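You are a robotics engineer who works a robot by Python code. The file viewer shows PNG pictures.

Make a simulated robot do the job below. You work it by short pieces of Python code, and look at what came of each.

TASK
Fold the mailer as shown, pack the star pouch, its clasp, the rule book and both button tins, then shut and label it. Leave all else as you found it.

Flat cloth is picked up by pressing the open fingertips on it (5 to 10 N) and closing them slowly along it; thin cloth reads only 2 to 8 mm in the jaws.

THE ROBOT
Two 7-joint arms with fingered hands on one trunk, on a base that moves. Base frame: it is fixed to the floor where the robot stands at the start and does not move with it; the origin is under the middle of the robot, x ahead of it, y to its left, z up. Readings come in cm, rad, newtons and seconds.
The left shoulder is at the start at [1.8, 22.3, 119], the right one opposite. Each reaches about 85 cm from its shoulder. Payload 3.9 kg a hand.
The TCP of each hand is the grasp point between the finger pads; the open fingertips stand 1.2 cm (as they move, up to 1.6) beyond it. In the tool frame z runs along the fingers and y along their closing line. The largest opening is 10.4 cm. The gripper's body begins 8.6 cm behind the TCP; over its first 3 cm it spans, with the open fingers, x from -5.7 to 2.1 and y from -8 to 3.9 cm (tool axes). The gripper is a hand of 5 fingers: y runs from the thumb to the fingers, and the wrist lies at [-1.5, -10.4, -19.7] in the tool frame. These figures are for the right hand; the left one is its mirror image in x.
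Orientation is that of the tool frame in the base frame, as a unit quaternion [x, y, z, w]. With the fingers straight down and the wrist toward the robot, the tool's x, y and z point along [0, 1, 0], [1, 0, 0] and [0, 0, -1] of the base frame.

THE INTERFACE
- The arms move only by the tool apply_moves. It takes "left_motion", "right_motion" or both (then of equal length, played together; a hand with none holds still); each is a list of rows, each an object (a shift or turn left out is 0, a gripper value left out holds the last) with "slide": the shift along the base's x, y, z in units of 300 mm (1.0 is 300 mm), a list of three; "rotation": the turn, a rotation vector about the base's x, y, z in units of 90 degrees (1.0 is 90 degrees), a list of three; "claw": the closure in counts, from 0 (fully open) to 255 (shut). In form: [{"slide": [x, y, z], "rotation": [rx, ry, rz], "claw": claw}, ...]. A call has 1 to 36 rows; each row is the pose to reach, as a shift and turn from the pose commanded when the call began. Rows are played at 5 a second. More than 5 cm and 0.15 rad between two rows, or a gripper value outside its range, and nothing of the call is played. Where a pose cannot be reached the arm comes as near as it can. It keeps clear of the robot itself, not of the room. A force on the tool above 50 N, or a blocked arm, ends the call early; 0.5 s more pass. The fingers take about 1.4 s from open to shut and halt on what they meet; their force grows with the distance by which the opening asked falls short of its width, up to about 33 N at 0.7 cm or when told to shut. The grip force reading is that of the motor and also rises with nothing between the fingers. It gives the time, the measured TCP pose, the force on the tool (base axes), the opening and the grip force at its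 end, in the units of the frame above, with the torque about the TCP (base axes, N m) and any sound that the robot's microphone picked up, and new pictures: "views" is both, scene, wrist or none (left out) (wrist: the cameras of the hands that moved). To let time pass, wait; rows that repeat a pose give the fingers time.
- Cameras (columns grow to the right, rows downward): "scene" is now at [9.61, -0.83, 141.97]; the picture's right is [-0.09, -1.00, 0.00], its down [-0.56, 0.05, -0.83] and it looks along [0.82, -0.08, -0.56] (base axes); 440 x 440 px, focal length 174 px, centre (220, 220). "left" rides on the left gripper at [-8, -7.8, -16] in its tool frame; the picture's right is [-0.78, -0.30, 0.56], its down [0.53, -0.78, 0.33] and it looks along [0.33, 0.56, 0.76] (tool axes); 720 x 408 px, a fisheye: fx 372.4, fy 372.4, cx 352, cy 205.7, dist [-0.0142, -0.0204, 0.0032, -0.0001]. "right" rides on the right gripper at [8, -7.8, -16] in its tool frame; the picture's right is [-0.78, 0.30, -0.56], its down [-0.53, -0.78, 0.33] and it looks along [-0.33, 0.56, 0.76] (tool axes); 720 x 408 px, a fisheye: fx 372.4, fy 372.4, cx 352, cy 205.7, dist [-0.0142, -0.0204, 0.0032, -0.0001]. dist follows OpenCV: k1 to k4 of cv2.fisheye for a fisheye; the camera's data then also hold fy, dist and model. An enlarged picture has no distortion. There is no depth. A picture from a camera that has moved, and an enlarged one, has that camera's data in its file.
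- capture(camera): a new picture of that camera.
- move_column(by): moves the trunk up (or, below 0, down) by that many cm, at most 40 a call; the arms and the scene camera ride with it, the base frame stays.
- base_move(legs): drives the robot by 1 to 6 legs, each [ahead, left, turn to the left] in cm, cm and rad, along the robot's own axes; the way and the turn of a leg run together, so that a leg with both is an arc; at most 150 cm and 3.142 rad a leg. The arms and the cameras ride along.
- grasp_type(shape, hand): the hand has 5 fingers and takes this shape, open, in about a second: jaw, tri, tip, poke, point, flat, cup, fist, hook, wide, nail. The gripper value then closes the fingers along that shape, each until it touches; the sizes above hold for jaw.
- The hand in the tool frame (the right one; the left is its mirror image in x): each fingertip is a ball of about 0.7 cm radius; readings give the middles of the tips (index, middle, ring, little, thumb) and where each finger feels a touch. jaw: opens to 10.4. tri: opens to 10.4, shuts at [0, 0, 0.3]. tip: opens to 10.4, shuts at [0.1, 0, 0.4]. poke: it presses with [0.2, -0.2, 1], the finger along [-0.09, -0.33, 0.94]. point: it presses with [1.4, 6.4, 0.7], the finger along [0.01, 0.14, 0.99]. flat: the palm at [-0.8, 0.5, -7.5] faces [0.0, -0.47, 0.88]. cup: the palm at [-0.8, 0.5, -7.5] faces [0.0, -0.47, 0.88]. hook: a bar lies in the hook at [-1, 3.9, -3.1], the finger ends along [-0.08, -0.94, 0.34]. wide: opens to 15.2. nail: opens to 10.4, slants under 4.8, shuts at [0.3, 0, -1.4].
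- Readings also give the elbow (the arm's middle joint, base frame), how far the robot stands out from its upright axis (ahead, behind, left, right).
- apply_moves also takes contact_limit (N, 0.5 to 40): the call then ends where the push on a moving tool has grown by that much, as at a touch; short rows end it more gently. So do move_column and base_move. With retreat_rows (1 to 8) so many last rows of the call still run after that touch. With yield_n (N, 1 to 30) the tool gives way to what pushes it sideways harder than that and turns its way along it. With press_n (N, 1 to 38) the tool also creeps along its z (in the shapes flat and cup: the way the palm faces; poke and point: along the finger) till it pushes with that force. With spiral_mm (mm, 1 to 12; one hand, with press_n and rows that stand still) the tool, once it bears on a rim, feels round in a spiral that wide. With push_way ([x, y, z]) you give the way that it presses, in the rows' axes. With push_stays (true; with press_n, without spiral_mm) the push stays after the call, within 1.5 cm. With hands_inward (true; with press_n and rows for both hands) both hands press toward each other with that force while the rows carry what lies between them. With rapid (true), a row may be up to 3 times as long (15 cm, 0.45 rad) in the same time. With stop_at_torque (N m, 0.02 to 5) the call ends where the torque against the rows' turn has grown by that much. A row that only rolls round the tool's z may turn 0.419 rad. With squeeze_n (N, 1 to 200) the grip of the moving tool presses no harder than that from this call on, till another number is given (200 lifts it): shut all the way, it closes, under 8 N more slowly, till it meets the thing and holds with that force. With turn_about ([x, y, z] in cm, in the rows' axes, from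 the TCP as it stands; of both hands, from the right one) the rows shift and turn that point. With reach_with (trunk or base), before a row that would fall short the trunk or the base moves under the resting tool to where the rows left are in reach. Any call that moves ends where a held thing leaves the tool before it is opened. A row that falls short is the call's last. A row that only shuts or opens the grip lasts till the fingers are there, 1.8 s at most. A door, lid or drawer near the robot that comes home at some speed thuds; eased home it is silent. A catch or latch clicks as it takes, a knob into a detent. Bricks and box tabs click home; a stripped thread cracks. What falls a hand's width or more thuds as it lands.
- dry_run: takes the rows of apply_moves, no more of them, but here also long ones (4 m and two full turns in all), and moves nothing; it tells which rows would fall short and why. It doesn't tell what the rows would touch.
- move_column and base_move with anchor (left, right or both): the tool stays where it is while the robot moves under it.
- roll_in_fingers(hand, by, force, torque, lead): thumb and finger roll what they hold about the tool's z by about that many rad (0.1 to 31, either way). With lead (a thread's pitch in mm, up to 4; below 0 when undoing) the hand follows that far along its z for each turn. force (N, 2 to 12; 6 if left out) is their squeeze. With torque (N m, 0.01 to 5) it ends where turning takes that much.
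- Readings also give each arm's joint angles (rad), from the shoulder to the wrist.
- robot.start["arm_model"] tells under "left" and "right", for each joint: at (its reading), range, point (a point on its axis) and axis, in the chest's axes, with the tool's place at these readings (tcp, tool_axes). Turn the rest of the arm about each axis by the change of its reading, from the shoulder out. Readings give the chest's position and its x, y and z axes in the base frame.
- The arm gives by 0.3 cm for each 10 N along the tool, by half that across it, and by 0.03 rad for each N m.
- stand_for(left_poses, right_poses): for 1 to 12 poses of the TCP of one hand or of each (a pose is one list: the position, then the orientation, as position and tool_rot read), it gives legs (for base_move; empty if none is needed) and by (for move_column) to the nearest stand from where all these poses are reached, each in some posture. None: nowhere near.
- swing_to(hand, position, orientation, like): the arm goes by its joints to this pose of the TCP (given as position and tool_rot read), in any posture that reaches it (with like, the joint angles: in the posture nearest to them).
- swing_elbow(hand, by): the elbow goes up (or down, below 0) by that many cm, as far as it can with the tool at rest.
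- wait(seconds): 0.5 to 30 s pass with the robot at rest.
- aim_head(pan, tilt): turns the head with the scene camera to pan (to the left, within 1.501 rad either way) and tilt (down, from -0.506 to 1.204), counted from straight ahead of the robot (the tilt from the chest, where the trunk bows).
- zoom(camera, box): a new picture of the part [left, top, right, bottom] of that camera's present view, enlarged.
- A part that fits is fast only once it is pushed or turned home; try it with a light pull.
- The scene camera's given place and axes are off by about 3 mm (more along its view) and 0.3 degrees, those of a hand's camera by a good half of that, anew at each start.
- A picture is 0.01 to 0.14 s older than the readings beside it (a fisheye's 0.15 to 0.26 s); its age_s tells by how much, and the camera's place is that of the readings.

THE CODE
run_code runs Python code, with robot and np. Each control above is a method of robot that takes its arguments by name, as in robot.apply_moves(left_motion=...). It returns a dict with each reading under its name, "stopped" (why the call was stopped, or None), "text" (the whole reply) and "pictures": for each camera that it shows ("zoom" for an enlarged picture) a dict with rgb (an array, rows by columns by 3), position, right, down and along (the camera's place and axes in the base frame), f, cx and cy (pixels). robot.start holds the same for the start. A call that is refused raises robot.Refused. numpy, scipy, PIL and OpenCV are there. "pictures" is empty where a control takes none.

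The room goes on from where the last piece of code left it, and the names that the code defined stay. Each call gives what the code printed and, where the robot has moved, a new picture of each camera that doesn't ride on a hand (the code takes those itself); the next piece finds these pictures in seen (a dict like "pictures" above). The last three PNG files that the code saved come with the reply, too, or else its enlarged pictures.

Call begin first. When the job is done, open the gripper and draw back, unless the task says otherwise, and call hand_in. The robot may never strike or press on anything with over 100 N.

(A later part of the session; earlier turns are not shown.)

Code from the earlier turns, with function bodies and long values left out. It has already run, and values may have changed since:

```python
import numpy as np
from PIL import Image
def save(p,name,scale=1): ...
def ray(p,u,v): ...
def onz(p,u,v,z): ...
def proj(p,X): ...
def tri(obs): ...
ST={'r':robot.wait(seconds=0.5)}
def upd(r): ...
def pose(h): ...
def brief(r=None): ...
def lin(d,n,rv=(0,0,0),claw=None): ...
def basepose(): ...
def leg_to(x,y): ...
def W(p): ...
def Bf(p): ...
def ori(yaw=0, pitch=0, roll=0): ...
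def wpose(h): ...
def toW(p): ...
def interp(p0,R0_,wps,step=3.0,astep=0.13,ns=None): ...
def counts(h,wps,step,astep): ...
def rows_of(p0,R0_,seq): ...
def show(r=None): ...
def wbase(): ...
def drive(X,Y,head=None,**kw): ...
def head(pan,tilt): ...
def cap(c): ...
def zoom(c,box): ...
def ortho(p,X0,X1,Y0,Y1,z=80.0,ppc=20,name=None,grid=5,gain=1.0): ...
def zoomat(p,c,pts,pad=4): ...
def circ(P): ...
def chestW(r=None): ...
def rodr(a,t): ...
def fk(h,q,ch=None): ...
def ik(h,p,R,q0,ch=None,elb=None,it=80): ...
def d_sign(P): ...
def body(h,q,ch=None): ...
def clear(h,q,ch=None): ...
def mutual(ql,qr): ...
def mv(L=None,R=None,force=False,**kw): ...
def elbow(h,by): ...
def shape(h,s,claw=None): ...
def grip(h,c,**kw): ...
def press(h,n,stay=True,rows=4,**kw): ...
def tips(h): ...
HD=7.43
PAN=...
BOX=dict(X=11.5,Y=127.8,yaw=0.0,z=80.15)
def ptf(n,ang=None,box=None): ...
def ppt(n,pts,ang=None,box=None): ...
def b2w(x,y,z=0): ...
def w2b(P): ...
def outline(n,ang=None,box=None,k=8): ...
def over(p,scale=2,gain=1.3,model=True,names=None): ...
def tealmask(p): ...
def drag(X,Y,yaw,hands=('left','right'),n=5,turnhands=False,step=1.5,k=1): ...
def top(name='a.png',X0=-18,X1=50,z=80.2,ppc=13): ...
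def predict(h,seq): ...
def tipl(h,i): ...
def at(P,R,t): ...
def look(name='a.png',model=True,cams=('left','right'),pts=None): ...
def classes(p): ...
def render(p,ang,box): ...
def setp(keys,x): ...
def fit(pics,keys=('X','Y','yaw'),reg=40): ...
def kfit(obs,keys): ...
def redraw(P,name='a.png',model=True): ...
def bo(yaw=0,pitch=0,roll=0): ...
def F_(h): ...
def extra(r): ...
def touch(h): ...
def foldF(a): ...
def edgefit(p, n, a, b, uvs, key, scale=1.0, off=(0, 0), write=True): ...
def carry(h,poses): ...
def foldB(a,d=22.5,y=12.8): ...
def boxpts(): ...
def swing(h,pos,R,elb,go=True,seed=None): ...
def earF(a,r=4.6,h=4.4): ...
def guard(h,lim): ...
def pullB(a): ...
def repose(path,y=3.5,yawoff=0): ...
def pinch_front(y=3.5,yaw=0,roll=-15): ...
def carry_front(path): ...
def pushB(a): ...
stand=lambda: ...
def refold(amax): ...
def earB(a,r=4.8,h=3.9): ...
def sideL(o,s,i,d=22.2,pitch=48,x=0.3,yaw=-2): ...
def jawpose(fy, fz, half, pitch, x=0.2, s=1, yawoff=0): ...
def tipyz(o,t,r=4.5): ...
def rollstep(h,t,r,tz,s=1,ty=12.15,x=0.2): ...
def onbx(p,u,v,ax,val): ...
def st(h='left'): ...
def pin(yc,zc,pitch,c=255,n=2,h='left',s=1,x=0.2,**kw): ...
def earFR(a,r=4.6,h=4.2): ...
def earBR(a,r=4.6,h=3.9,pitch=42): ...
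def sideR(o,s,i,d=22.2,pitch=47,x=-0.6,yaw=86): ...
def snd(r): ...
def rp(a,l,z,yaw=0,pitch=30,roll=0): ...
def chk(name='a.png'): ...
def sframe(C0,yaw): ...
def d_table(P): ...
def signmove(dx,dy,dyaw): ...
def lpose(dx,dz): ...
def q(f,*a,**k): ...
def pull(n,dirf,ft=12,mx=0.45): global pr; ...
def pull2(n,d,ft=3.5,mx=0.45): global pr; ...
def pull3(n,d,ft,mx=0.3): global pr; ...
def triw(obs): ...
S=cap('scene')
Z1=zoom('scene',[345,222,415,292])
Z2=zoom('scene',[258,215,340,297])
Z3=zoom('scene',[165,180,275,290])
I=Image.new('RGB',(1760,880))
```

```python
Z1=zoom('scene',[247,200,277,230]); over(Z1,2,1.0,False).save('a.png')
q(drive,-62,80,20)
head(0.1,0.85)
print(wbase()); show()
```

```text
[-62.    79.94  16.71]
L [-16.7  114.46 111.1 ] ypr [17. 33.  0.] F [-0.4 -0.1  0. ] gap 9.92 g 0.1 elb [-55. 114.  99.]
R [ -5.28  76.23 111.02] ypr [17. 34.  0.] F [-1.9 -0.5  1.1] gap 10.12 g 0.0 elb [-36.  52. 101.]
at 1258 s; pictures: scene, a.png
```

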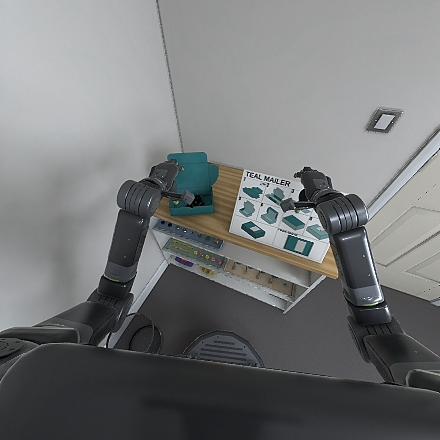

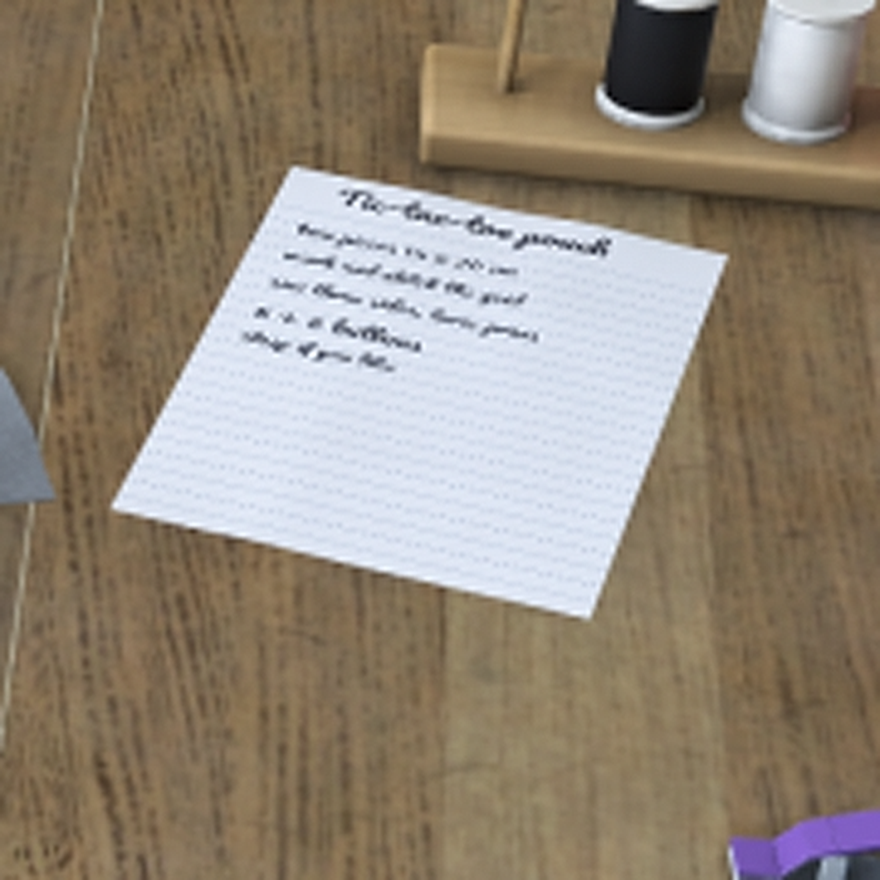

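```python
mv(L=[rp(50,22,114,0,33)],R=[rp(52,-20,120,0,33)],quiet=True)
q(drive,-47,94,5); drive(-38,101,5)
head(0.35,0.9)
P=look('a.png',pts=[b2w(x,y,z) for x in(-10,10) for y in(-14,14) for z in(0,22)]); fit([P['scene']],('X','Y','yaw')); redraw(P)
def boxcloud():
    o=[]
    for n in ('lid','tuck','wL','wR','B','F','oL','oR'):
        V=np.array(PAN[n][3],float); c=V.mean(0)
        pts=[a+(b-a)*t for a,b in zip(V,np.roll(V,1,0)) for t in np.linspace(0,1,8)]
        pts+= [c+(p-c)*s for p in pts[::2] for s in (0.33,0.66)]
        o.append(ppt(n,np.array(pts)))
    return np.vstack(o)
def cbox(h,q_=None):
    q_=ST['r'][h+'_joint angles'] if q_ is None else q_; C=boxcloud()
    return min((round(float(np.linalg.norm(P_[:,None]-C[None],axis=2).min()-r),1),n) for n,P_,r in body(h,q_))
print(cbox('left'),cbox('right'))
g=b2w(-HD,3.5,3.8);o=bo(0,3)
mv(L=[(g+[0,0,10],o),(g,o),([26.6,124.5,84],ori(0,3))],dry=True)
```

```text
base [-38.28 101.59   5.08]
L [  9.74 127.73 113.78] ypr [ 5. 33.  0.] F [ 0.2  0.3 -0.2] gap 9.92 g 0.0 elb [-25. 135. 100.]
R [ 15.57  86.2  119.82] ypr [ 5. 33. -0.] F [ 0.2  0.  -0.3] gap 10.12 g 0.1 elb [-13.  70. 105.]
fit {'X': 3.8, 'Y': 123.6, 'yaw': 28.3} 263
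(12.2, 'hand') (36.6, 'cam')
pred left (8.4, 'hand-table') err 0.0 elb [-15. 129. 106.] [ 0.8   0.11 -0.4   0.8   0.27 -0.85  0.15]
mutual (31.6, 'Lupper-Rupper')
every row is in reach
left fingertips at the last pose, as now bent (base frame): [[127.6, 11.9, 83.9], [129.2, 12.4, 83.8], [130.9, 12.9, 84.1], [132.1, 13.8, 86.1], [124.2, 23.1, 83.4]]
at 1265 s; pictures: scene, a.png
```

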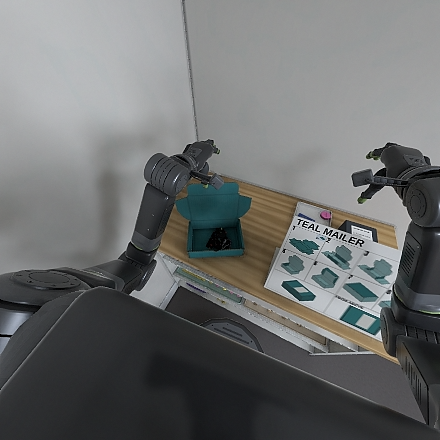

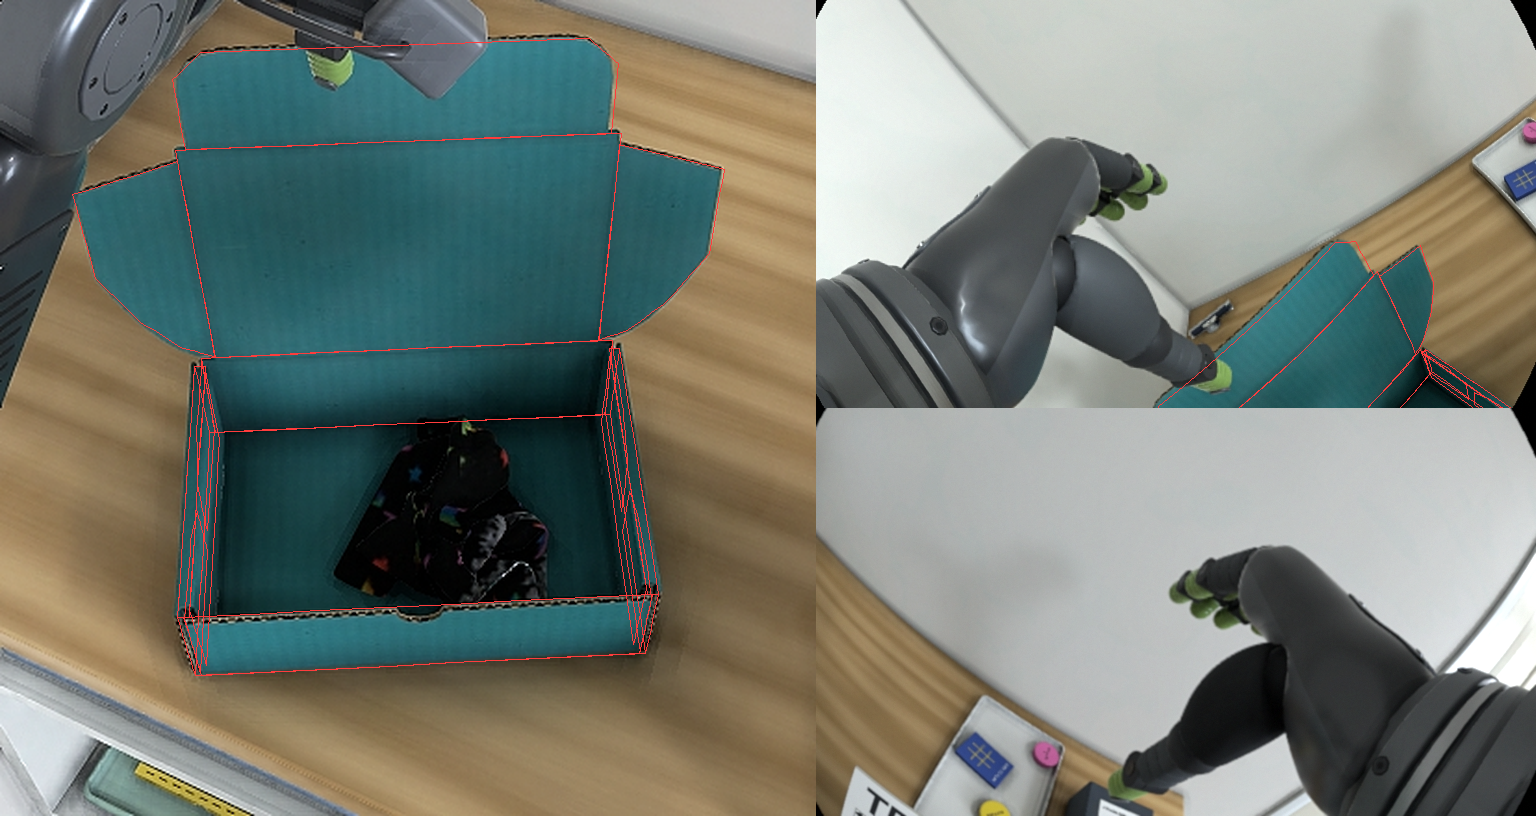

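```python
g=b2w(-HD,2.5,3.9);o=bo(0,3)
mv(L=[([3,126,111],ori(12,28),150),([-1,124,102],ori(20,15)),(g+[0,0,7],o)],quiet=True)
mv(L=[(g,o)],step=1.5,contact_limit=5,quiet=True); assert not ST['r']['stopped']
grip('left',255,squeeze_n=15); print(touch('left'))
path=[(12,123,20),(24,121.5,8),(33.5,121,0)]
mv(L=carry('left',path),step=1.5,astep=0.07)
BOX.update(X=33.5,Y=121,yaw=0)
grip('left',150)
p,R=wpose('left')
mv(L=[(p+[-1,0,8],R),([16,134,100],ori(15,20))],step=2,quiet=True)
P=look('a.png',pts=[b2w(x,y,z) for x in(-10,10) for y in(-14,34) for z in(0,22)]);fit([P['scene'],P['left']],('X','Y','yaw'));redraw(P)
```

```text
left gap 0.06 g 11.5
['left_touch: [-, [1.05, -0.24, 0.4], -, -, [0.0, -0.55, 0.33]]']
L [ 26.22 123.59  83.99] ypr [0. 3. 0.] F [0.6 0.6 0. ] gap 0.02 g 14.4 elb [-15. 129. 105.]
R [ 15.34  86.   119.95] ypr [ 5. 33. -0.] F [0.5 0.5 0.4] gap 10.12 g 0.0 elb [-13.  70. 105.]
left gap 4.27 g 0.1
fit {'X': 34.1, 'Y': 122.4, 'yaw': 8.6} 234
at 1285 s; pictures: scene, a.png
```

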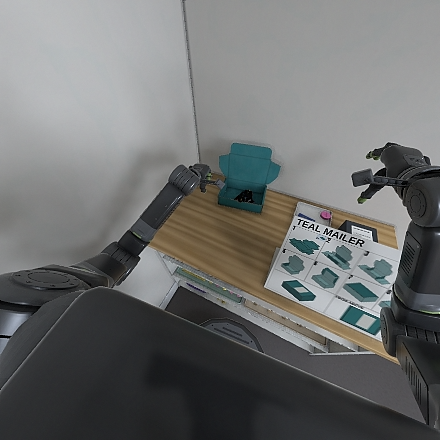

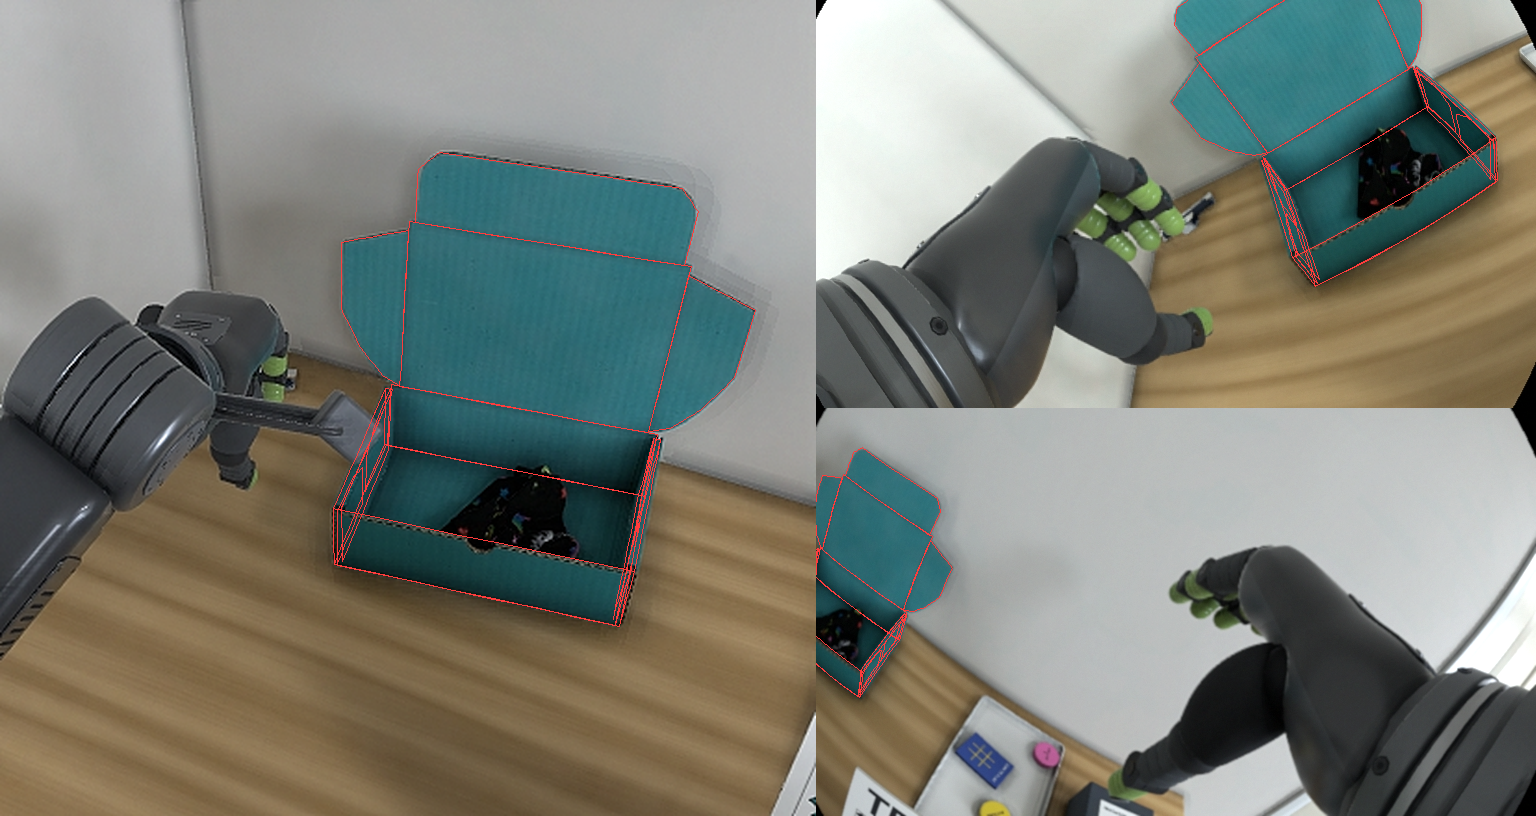

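```python
mv(L=[([14,138,102],ori(15,22),0)],quiet=True)
drive(-36,100,-35,anchor='left')
shape('left','point')
tl=np.array([-1.38,6.15,0.08])
oc=ori(30,25)
w=[at([36,146,90],oc,tl),at([44.6,151.2,85],oc,tl),at([44.6,151.2,81.0],oc,tl),at([30,143.5,81.0],oc,tl)]
mv(L=w,dry=True); print(ST['r']['left_joint angles'])
head(1.1,0.75)
```

```text
base [-35.92  99.52 -35.25]
L [ 13.98 137.77 102.23] ypr [15. 22. -0.] F [ 0.1 -0.4  0.2] gap 9.78 g 0.0 elb [-31. 141. 105.]
R [ -5.16  53.4  120.04] ypr [-36.  33.   0.] F [-0.3  0.1 -0.2] gap 10.12 g 0.0 elb [-37.  59. 105.]
pred left (2.1, 'hand-table') err 0.0 elb [-21. 129.  96.] [-0.24  0.28  0.77  1.46 -0.32 -0.54  0.78]
mutual (31.6, 'Lupper-Rupper')
every row is in reach
left fingertips at the last pose, as now bent (base frame): [[145.1, 20.7, 80.8], [139.9, 28.0, 83.0], [140.5, 29.4, 83.0], [141.3, 30.3, 83.3], [141.7, 22.7, 82.1]]
[-0.792, 0.396, 1.1, 2.347, 0.463, -1.063, 0.55]
at 1296 s; pictures: scene
```

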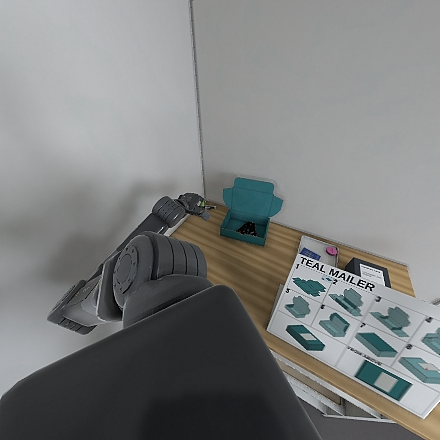

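```python
mv(L=[at([36,146,90],oc,tl),at([44.3,151.0,85],oc,tl)],step=2)
print(cbox('left'),np.round(tips('left'),1))
Lr=cap('left'); over(Lr,2,1.4,False).save('a.png')
ortho(Lr,30,50,138,158,z=80.5,ppc=40,name='b.png',grid=2,gain=1.3)
```

```text
L [ 38.93 149.06  82.51] ypr [30. 25.  0.] F [-0.2 -0.5 -0.5] gap 0.01 g 0.1 elb [ -5. 132. 103.]
R [ -5.    53.31 119.85] ypr [-36.  33.  -0.] F [ 1.  -0.1  0. ] gap 10.12 g 0.0 elb [-37.  59. 105.]
(4.9, 'cam') [[ 44.2 150.6  84.9]
 [ 35.9 148.4  87.4]
 [ 34.7 149.5  87.8]
 [ 33.9 150.4  88.2]
 [ 41.4 148.4  86.3]]
at 1301 s; pictures: scene, a.png, b.png
```

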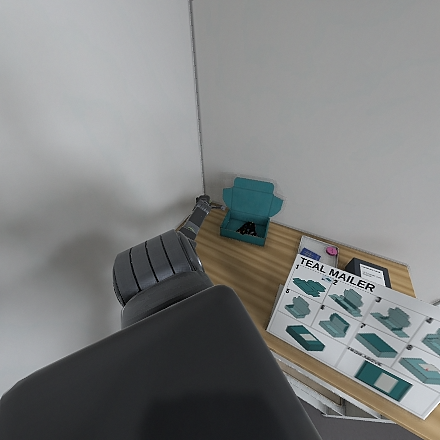

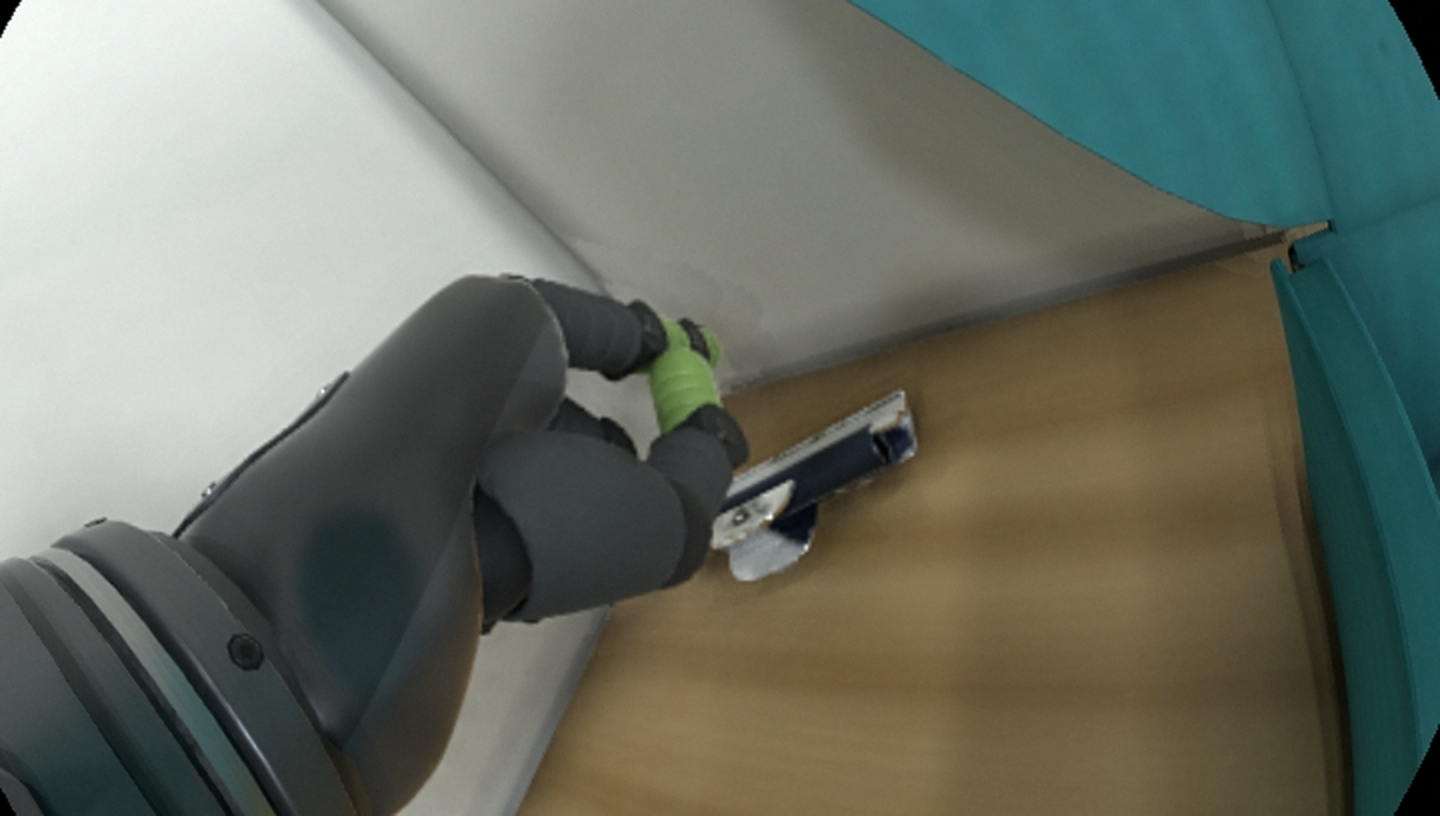

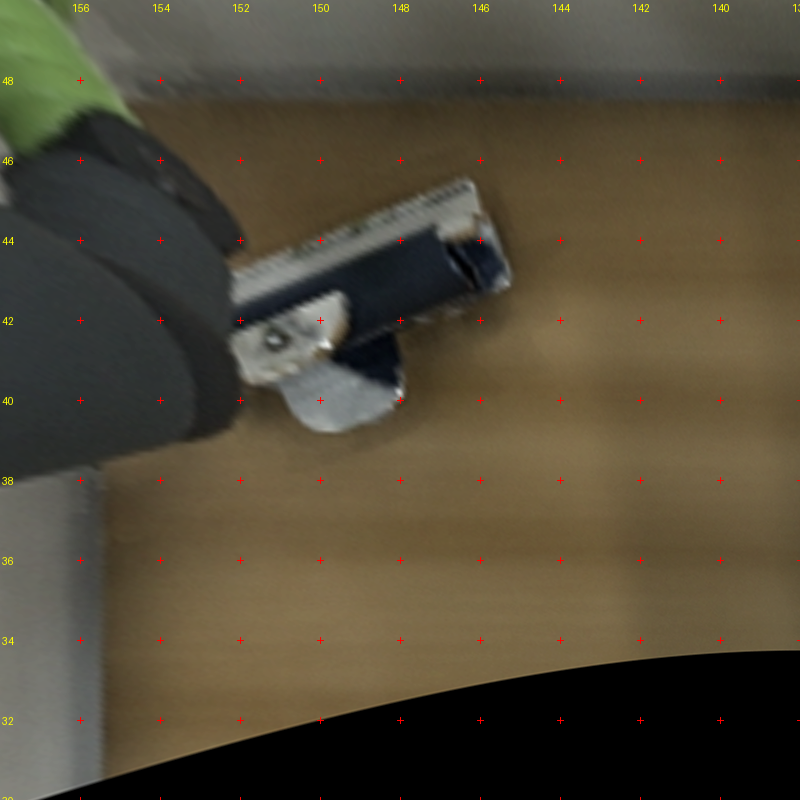

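```python
oc=ori(28,10)
mv(L=[at([44.9,151.3,84],oc,tl)],step=1.5,quiet=True); print(np.round(tips('left'),1))
mv(L=[at([44.9,151.3,80.6],oc,tl)],step=0.8,contact_limit=3,quiet=True); print(np.round(tips('left'),1),touch('left'),F_('left'))
Lr=cap('left'); over(Lr,2,1.4,False).save('a.png')
```

```text
pred left (1.7, 'hand-lwall') err 0.0 elb [ -2. 135. 108.] [ 0.25  0.9   0.37  0.61  0.41 -0.57  0.36]
  near: left (1.5, 'hand-lwall')
[[ 44.8 151.3  83.7]
 [ 37.  149.8  88.3]
 [ 36.  151.   88.8]
 [ 35.3 151.9  89.3]
 [ 42.2 149.4  86. ]]
pred left (1.6, 'hand-lwall') err 0.0 elb [  1. 133. 109.] [ 0.43  0.89  0.34  0.32  0.43 -0.4   0.2 ]
  near: left (1.6, 'hand-lwall')
[[ 44.7 151.3  80.6]
 [ 37.  149.8  85.2]
 [ 36.  150.9  85.8]
 [ 35.3 151.9  86.3]
 [ 42.1 149.2  83.1]] ['left_touch: [[-1.34, 5.93, 0.8], -, -, -, [-1.52, 0.78, -1.88]]'] [1.2 0.2 3.4]
at 1304 s; pictures: scene, a.png
```

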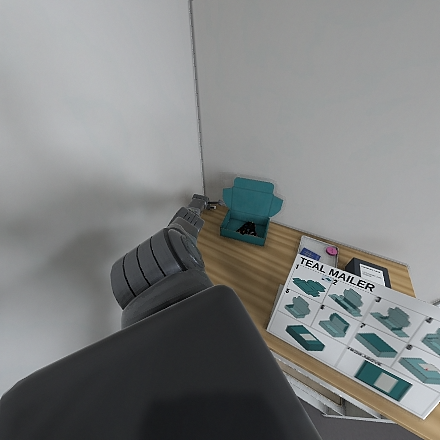

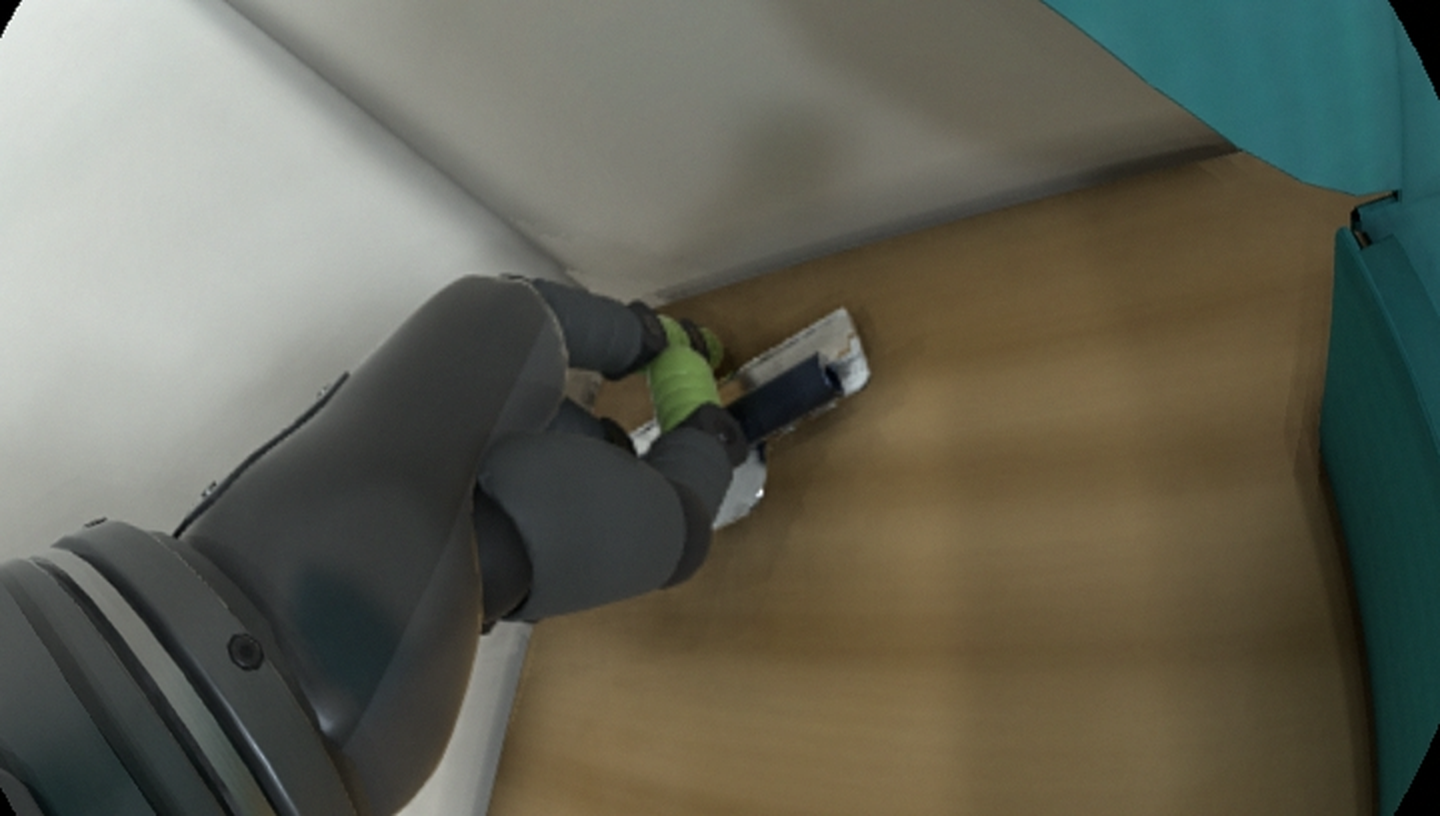

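```python
for P_ in ([44.4,151.1,80.95],[40,149,80.95],[34,146.3,80.95],[27,143.8,80.95]):
    q(mv,L=[at(P_,oc,tl)],step=1.0); print(np.round(tips('left')[0],1),F_('left'),touch('left')); guard('left',6)
mv(L=[at([27.6,144,81.2],oc,tl),at([27.6,144,88],oc,tl),([16,139,92],ori(20,10))],step=2,quiet=True)
Lr=cap('left'); over(Lr,2,1.4,False).save('a.png')
ortho(Lr,14,40,132,158,z=80.5,ppc=35,name='b.png',grid=2,gain=1.3)
```

```text
[ 44.4 151.1  80.8] [-0.4  0.1  0.7] ['left_touch: [-, -, -, -, [-1.52, 1.3, -2.05]]']
[ 40.2 149.2  81.4] [0.8 0.  0. ] []
[ 34.  146.5  81.1] [0.3 0.4 1.5] ['left_touch: [[-1.31, 6.1, 0.49], -, -, -, -]']
[ 27.1 143.7  80.9] [0.3 0.4 2.8] ['left_touch: [[-1.32, 6.11, 0.45], -, -, -, -]']
at 1313 s; pictures: scene, a.png, b.png
```

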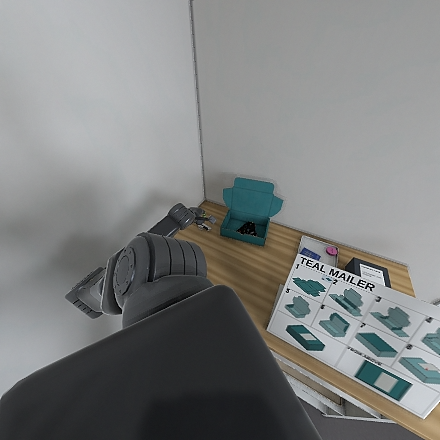

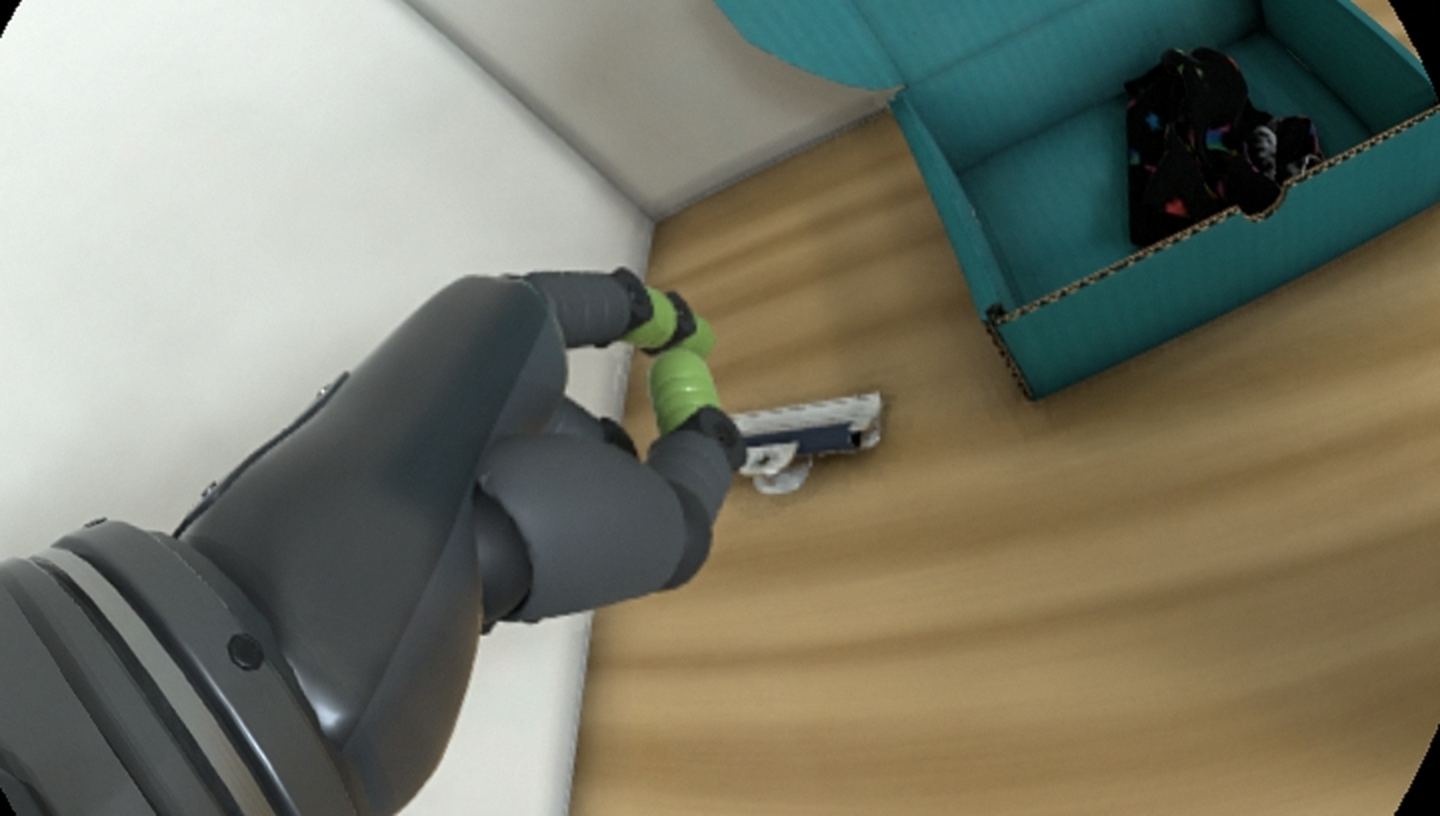

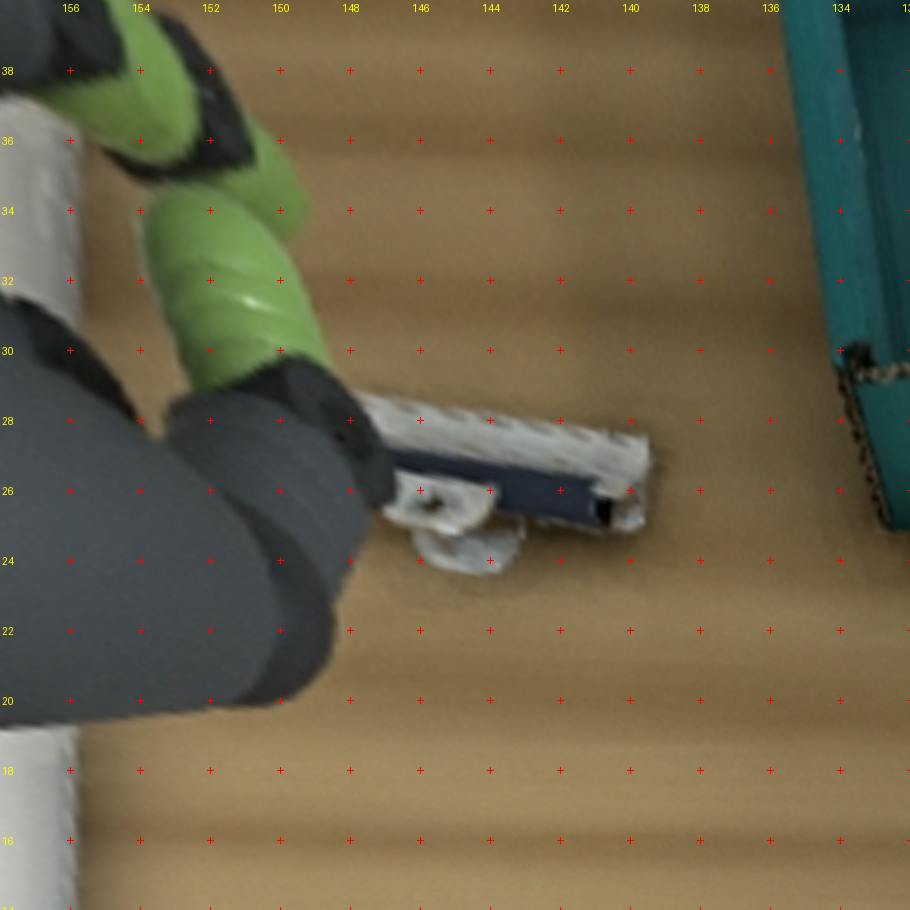

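```python
shape('left','jaw',0)
mv(L=[([24,142,89],ori(-5,5))],step=2)
Lr=cap('left'); over(Lr,2,1.4,False).save('a.png')
Zl=zoomat(Lr,'left',[[x,y,z] for x in(22,31) for y in(138,151) for z in (80,83)]); over(Zl,1.3,1.4,False).save('c.png')
ortho(Zl,18,34,136,154,z=80.3,ppc=50,name='b.png',grid=2,gain=1.3); print(Zl['position'])
```

```text
left gap 9.93 g 0.1
L [ 23.86 142.    88.97] ypr [-5.  5.  0.] F [-0.6  0.2  0.5] gap 9.93 g 0.0 elb [-18. 146. 112.]
R [ -5.17  53.31 120.06] ypr [-36.  33.   0.] F [-0.4  0.5  0.3] gap 10.12 g 0.1 elb [-37.  59. 105.]
[ 13.94 134.75 104.21]
at 1316 s; pictures: scene, a.png, c.png, b.png
```

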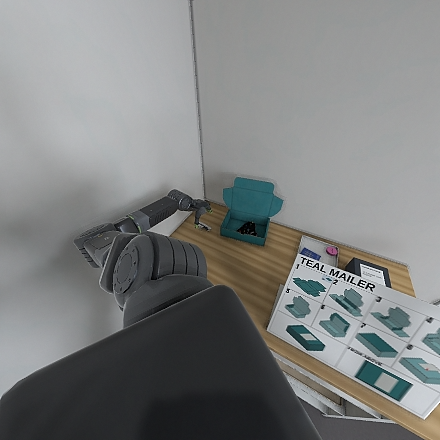

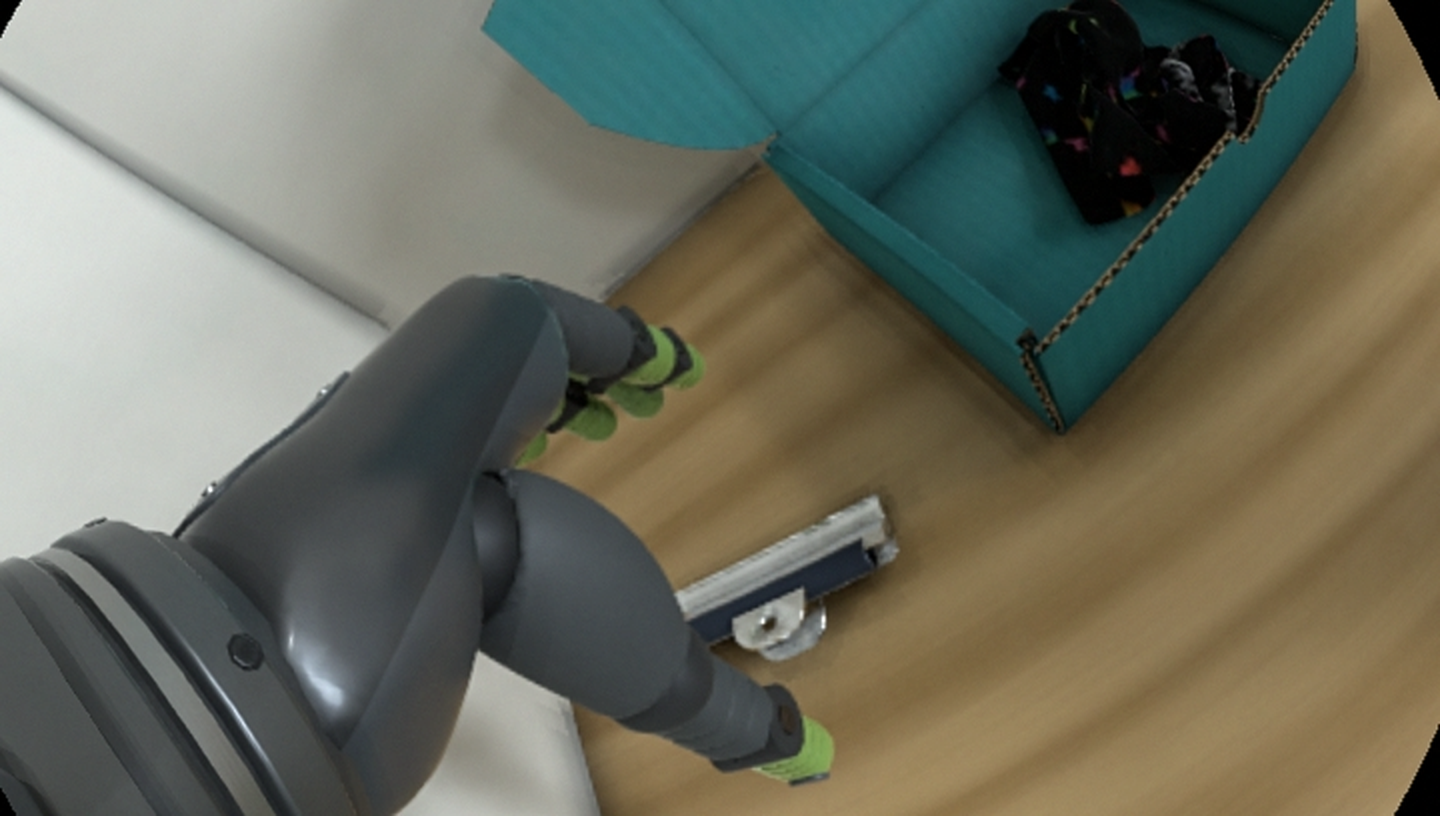

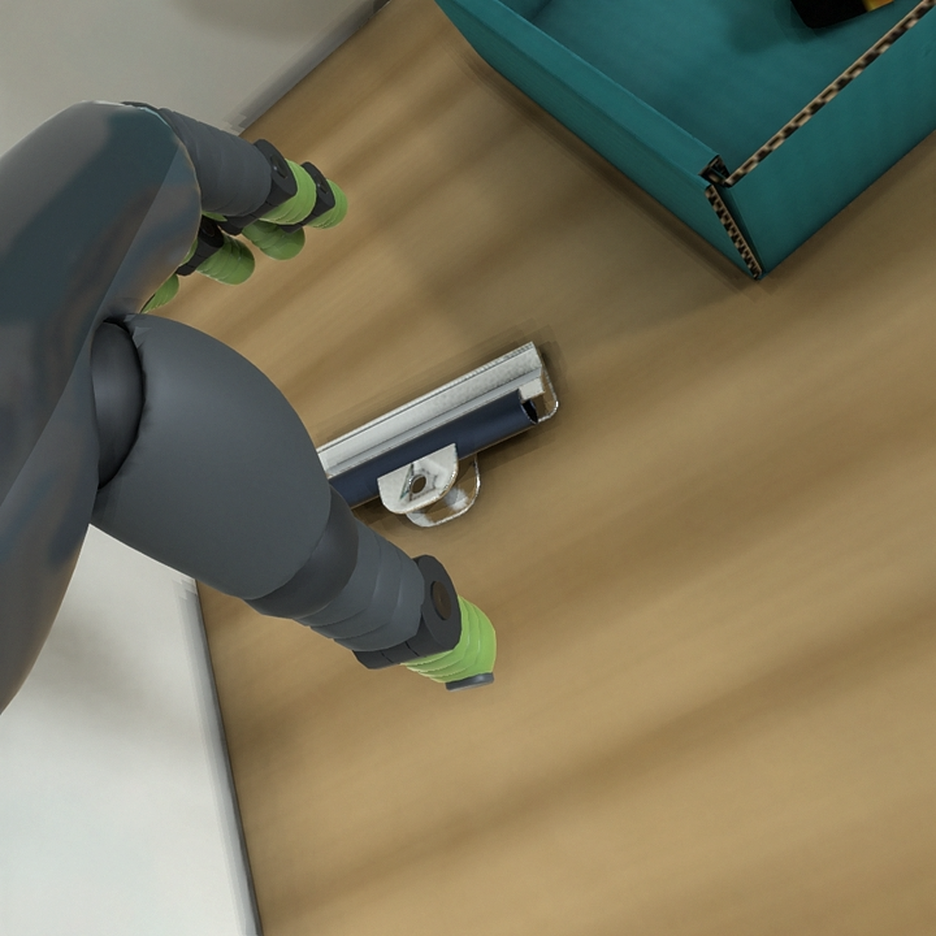

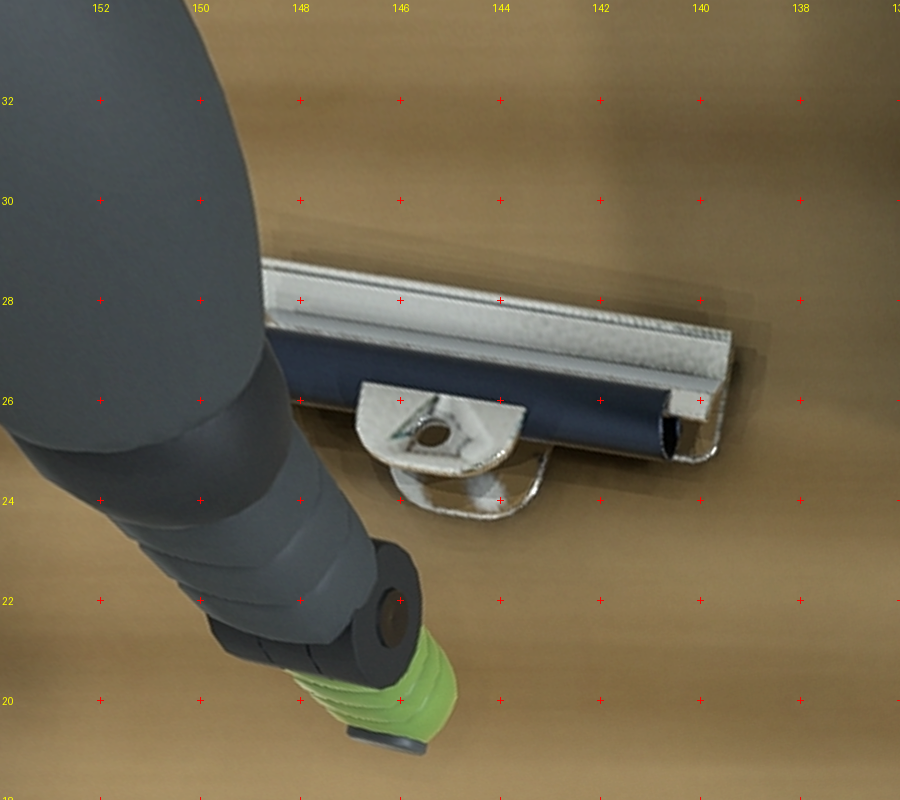

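```python
elbow('left',-8)
oc=ori(-9,0)
mv(L=[([25.8,141.8,85],oc,135)],step=1.5,quiet=True)
mv(L=[([25.8,141.8,81.25],oc)],step=0.8,contact_limit=3)
p,R=wpose('left')
mv(L=[(p+[0,0,0.001*i],R,c) for i,c in enumerate((155,175,195,215,235,255,255,255))],squeeze_n=12); print(touch('left'))
mv(L=[(p+[0,0,4],R)],step=1)
Lr=cap('left'); over(Lr,2,1.4,False).save('a.png')
```

```text
L [ 23.91 142.    88.94] ypr [-5.  5. -0.] F [ 0.7 -0.2  0.1] gap 9.93 g 0.0 elb [-18. 140. 104.]
R [ -5.01  53.28 119.96] ypr [-36.  33.  -0.] F [ 0.2 -0.2  0.3] gap 10.12 g 0.0 elb [-37.  59. 105.]
(6.7, 'fore-lwall') [-0.443, 0.646, 0.937, 1.564, 0.89, -1.023, -0.213]
L [ 25.54 141.73  81.24] ypr [-9. -0. -0.] F [-0.1  0.5  1.6] gap 4.91 g 0.0 elb [-14. 139. 104.]
R [ -5.01  53.3  119.95] ypr [-36.  33.  -0.] F [ 0.5 -0.2 -0.4] gap 10.12 g 0.0 elb [-37.  59. 105.]
L [ 25.56 141.77  81.52] ypr [-9.  0. -0.] F [0.4 0.1 4.2] gap 2.0 g 12.2 elb [-14. 139. 104.]
R [ -5.04  53.3  119.96] ypr [-36.  33.  -0.] F [-0.3  0.4  1.1] gap 10.12 g 0.1 elb [-37.  59. 105.]
['left_touch: [[-0.79, 1.57, 1.17], [1.51, 1.82, 1.13], -, -, [-0.11, -1.14, 0.39]]']
L [ 25.44 141.81  84.88] ypr [-9. -0. -0.] F [-0.7  1.1 -1.3] gap 1.93 g 12.1 elb [-14. 140. 105.]
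R [ -5.02  53.3  119.95] ypr [-36.  33.  -0.] F [-0.8 -0.8 -0.6] gap 10.12 g 0.0 elb [-37.  59. 105.]
at 1324 s; pictures: scene, a.png
```

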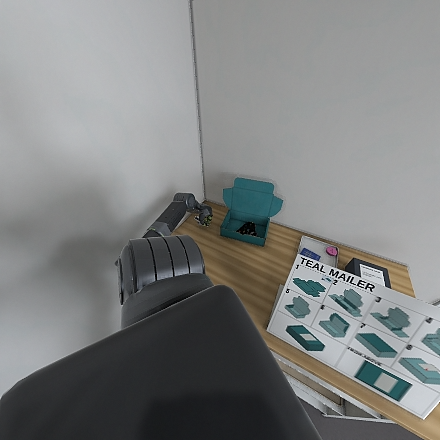

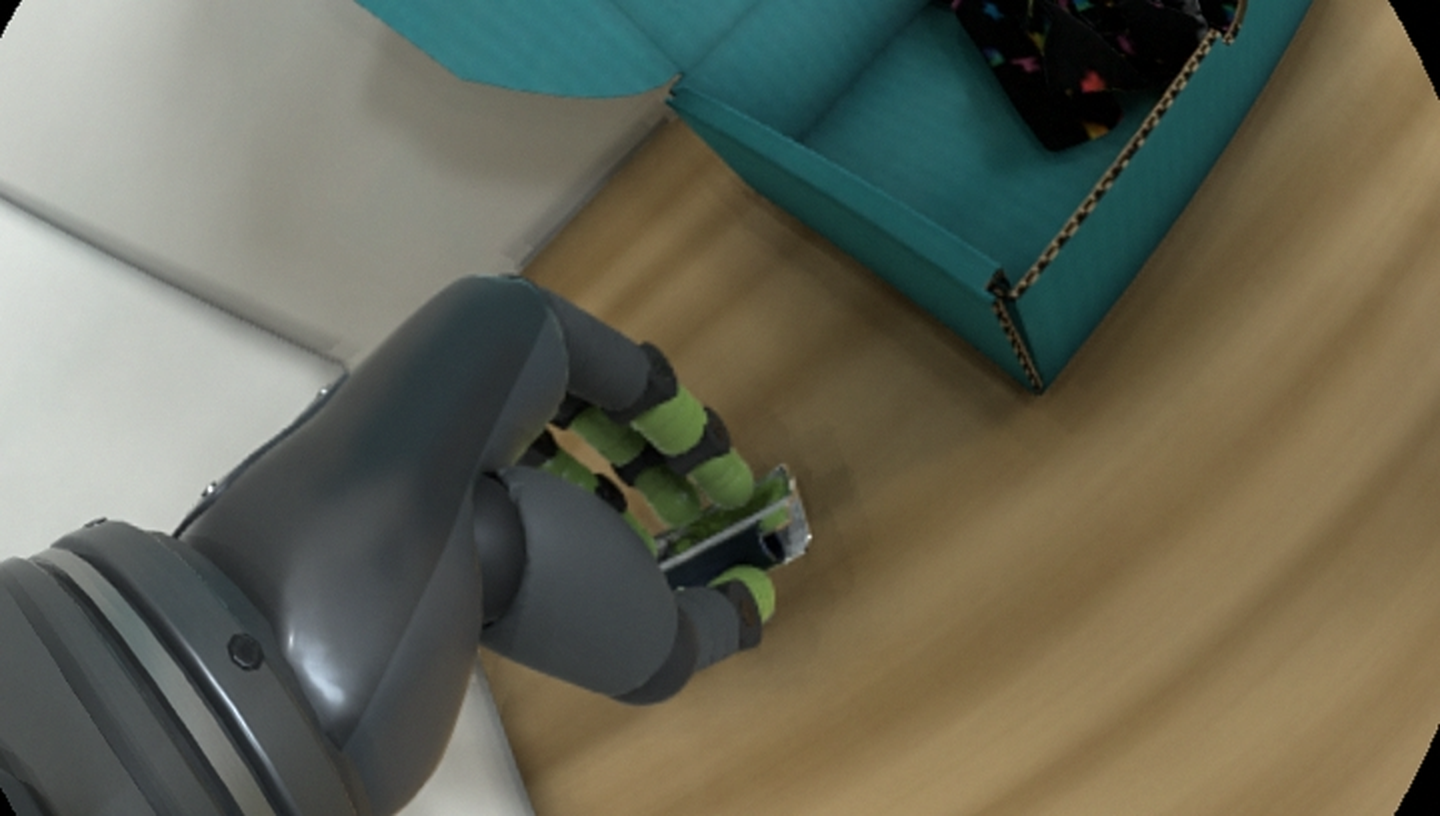

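```python
print(touch('left'))
ob=bo(0,8)
mv(L=[([26,140,90],ori(-5,2)),(b2w(0,6,10),bo(0,5)),(b2w(2.4,1.6,9),ob)],step=1.5,astep=0.06); print(touch('left'))
assert ST['r']['left_finger_gap']>1
mv(L=[(b2w(2.4,1.6,1.9),ob)],step=0.8,contact_limit=3); print(w2b(wpose('left')[0]))
P=look('a.png',model=False,pts=[b2w(x,y,z) for x in(-10,10) for y in(-14,14) for z in(0,8)])
```

```text
['left_touch: [[-1.08, 1.65, 1.19], [1.45, 1.8, 1.19], -, -, [-0.1, -1.14, 0.36]]']
L [ 32.19 130.39  90.27] ypr [ 7.  4. -0.] F [-0.2  0.6 -0.4] gap 0.38 g 0.0 elb [ -9. 135. 103.]
R [ -5.    53.31 119.95] ypr [-36.  33.  -0.] F [-0.6  0.1 -1.4] gap 10.12 g 0.2 elb [-37.  59. 105.]
  > stopped in row 14 (left hand): the held thing left the tool; the commanded pose is now the measured one
[]
Traceback (most recent call last):
  File "code198", line 4, in <module>
    assert ST['r']['left_finger_gap']>1
           ^^^^^^^^^^^^^^^^^^^^^^^^^^^^
AssertionError
at 1328 s; pictures: scene
```

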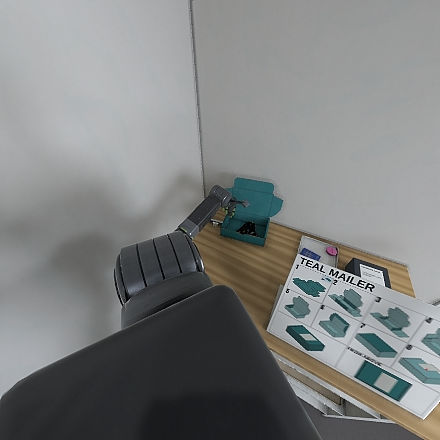

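```python
mv(L=[([22,134,94],ori(10,8),0)],quiet=True)
P=look('a.png',model=False,pts=[b2w(x,y,z) for x in(-14,12) for y in(-14,30) for z in(0,8)])
over(P['left'],2,1.4,False).save('b.png')
```

```text
at 1330 s; pictures: scene, a.png, b.png
```

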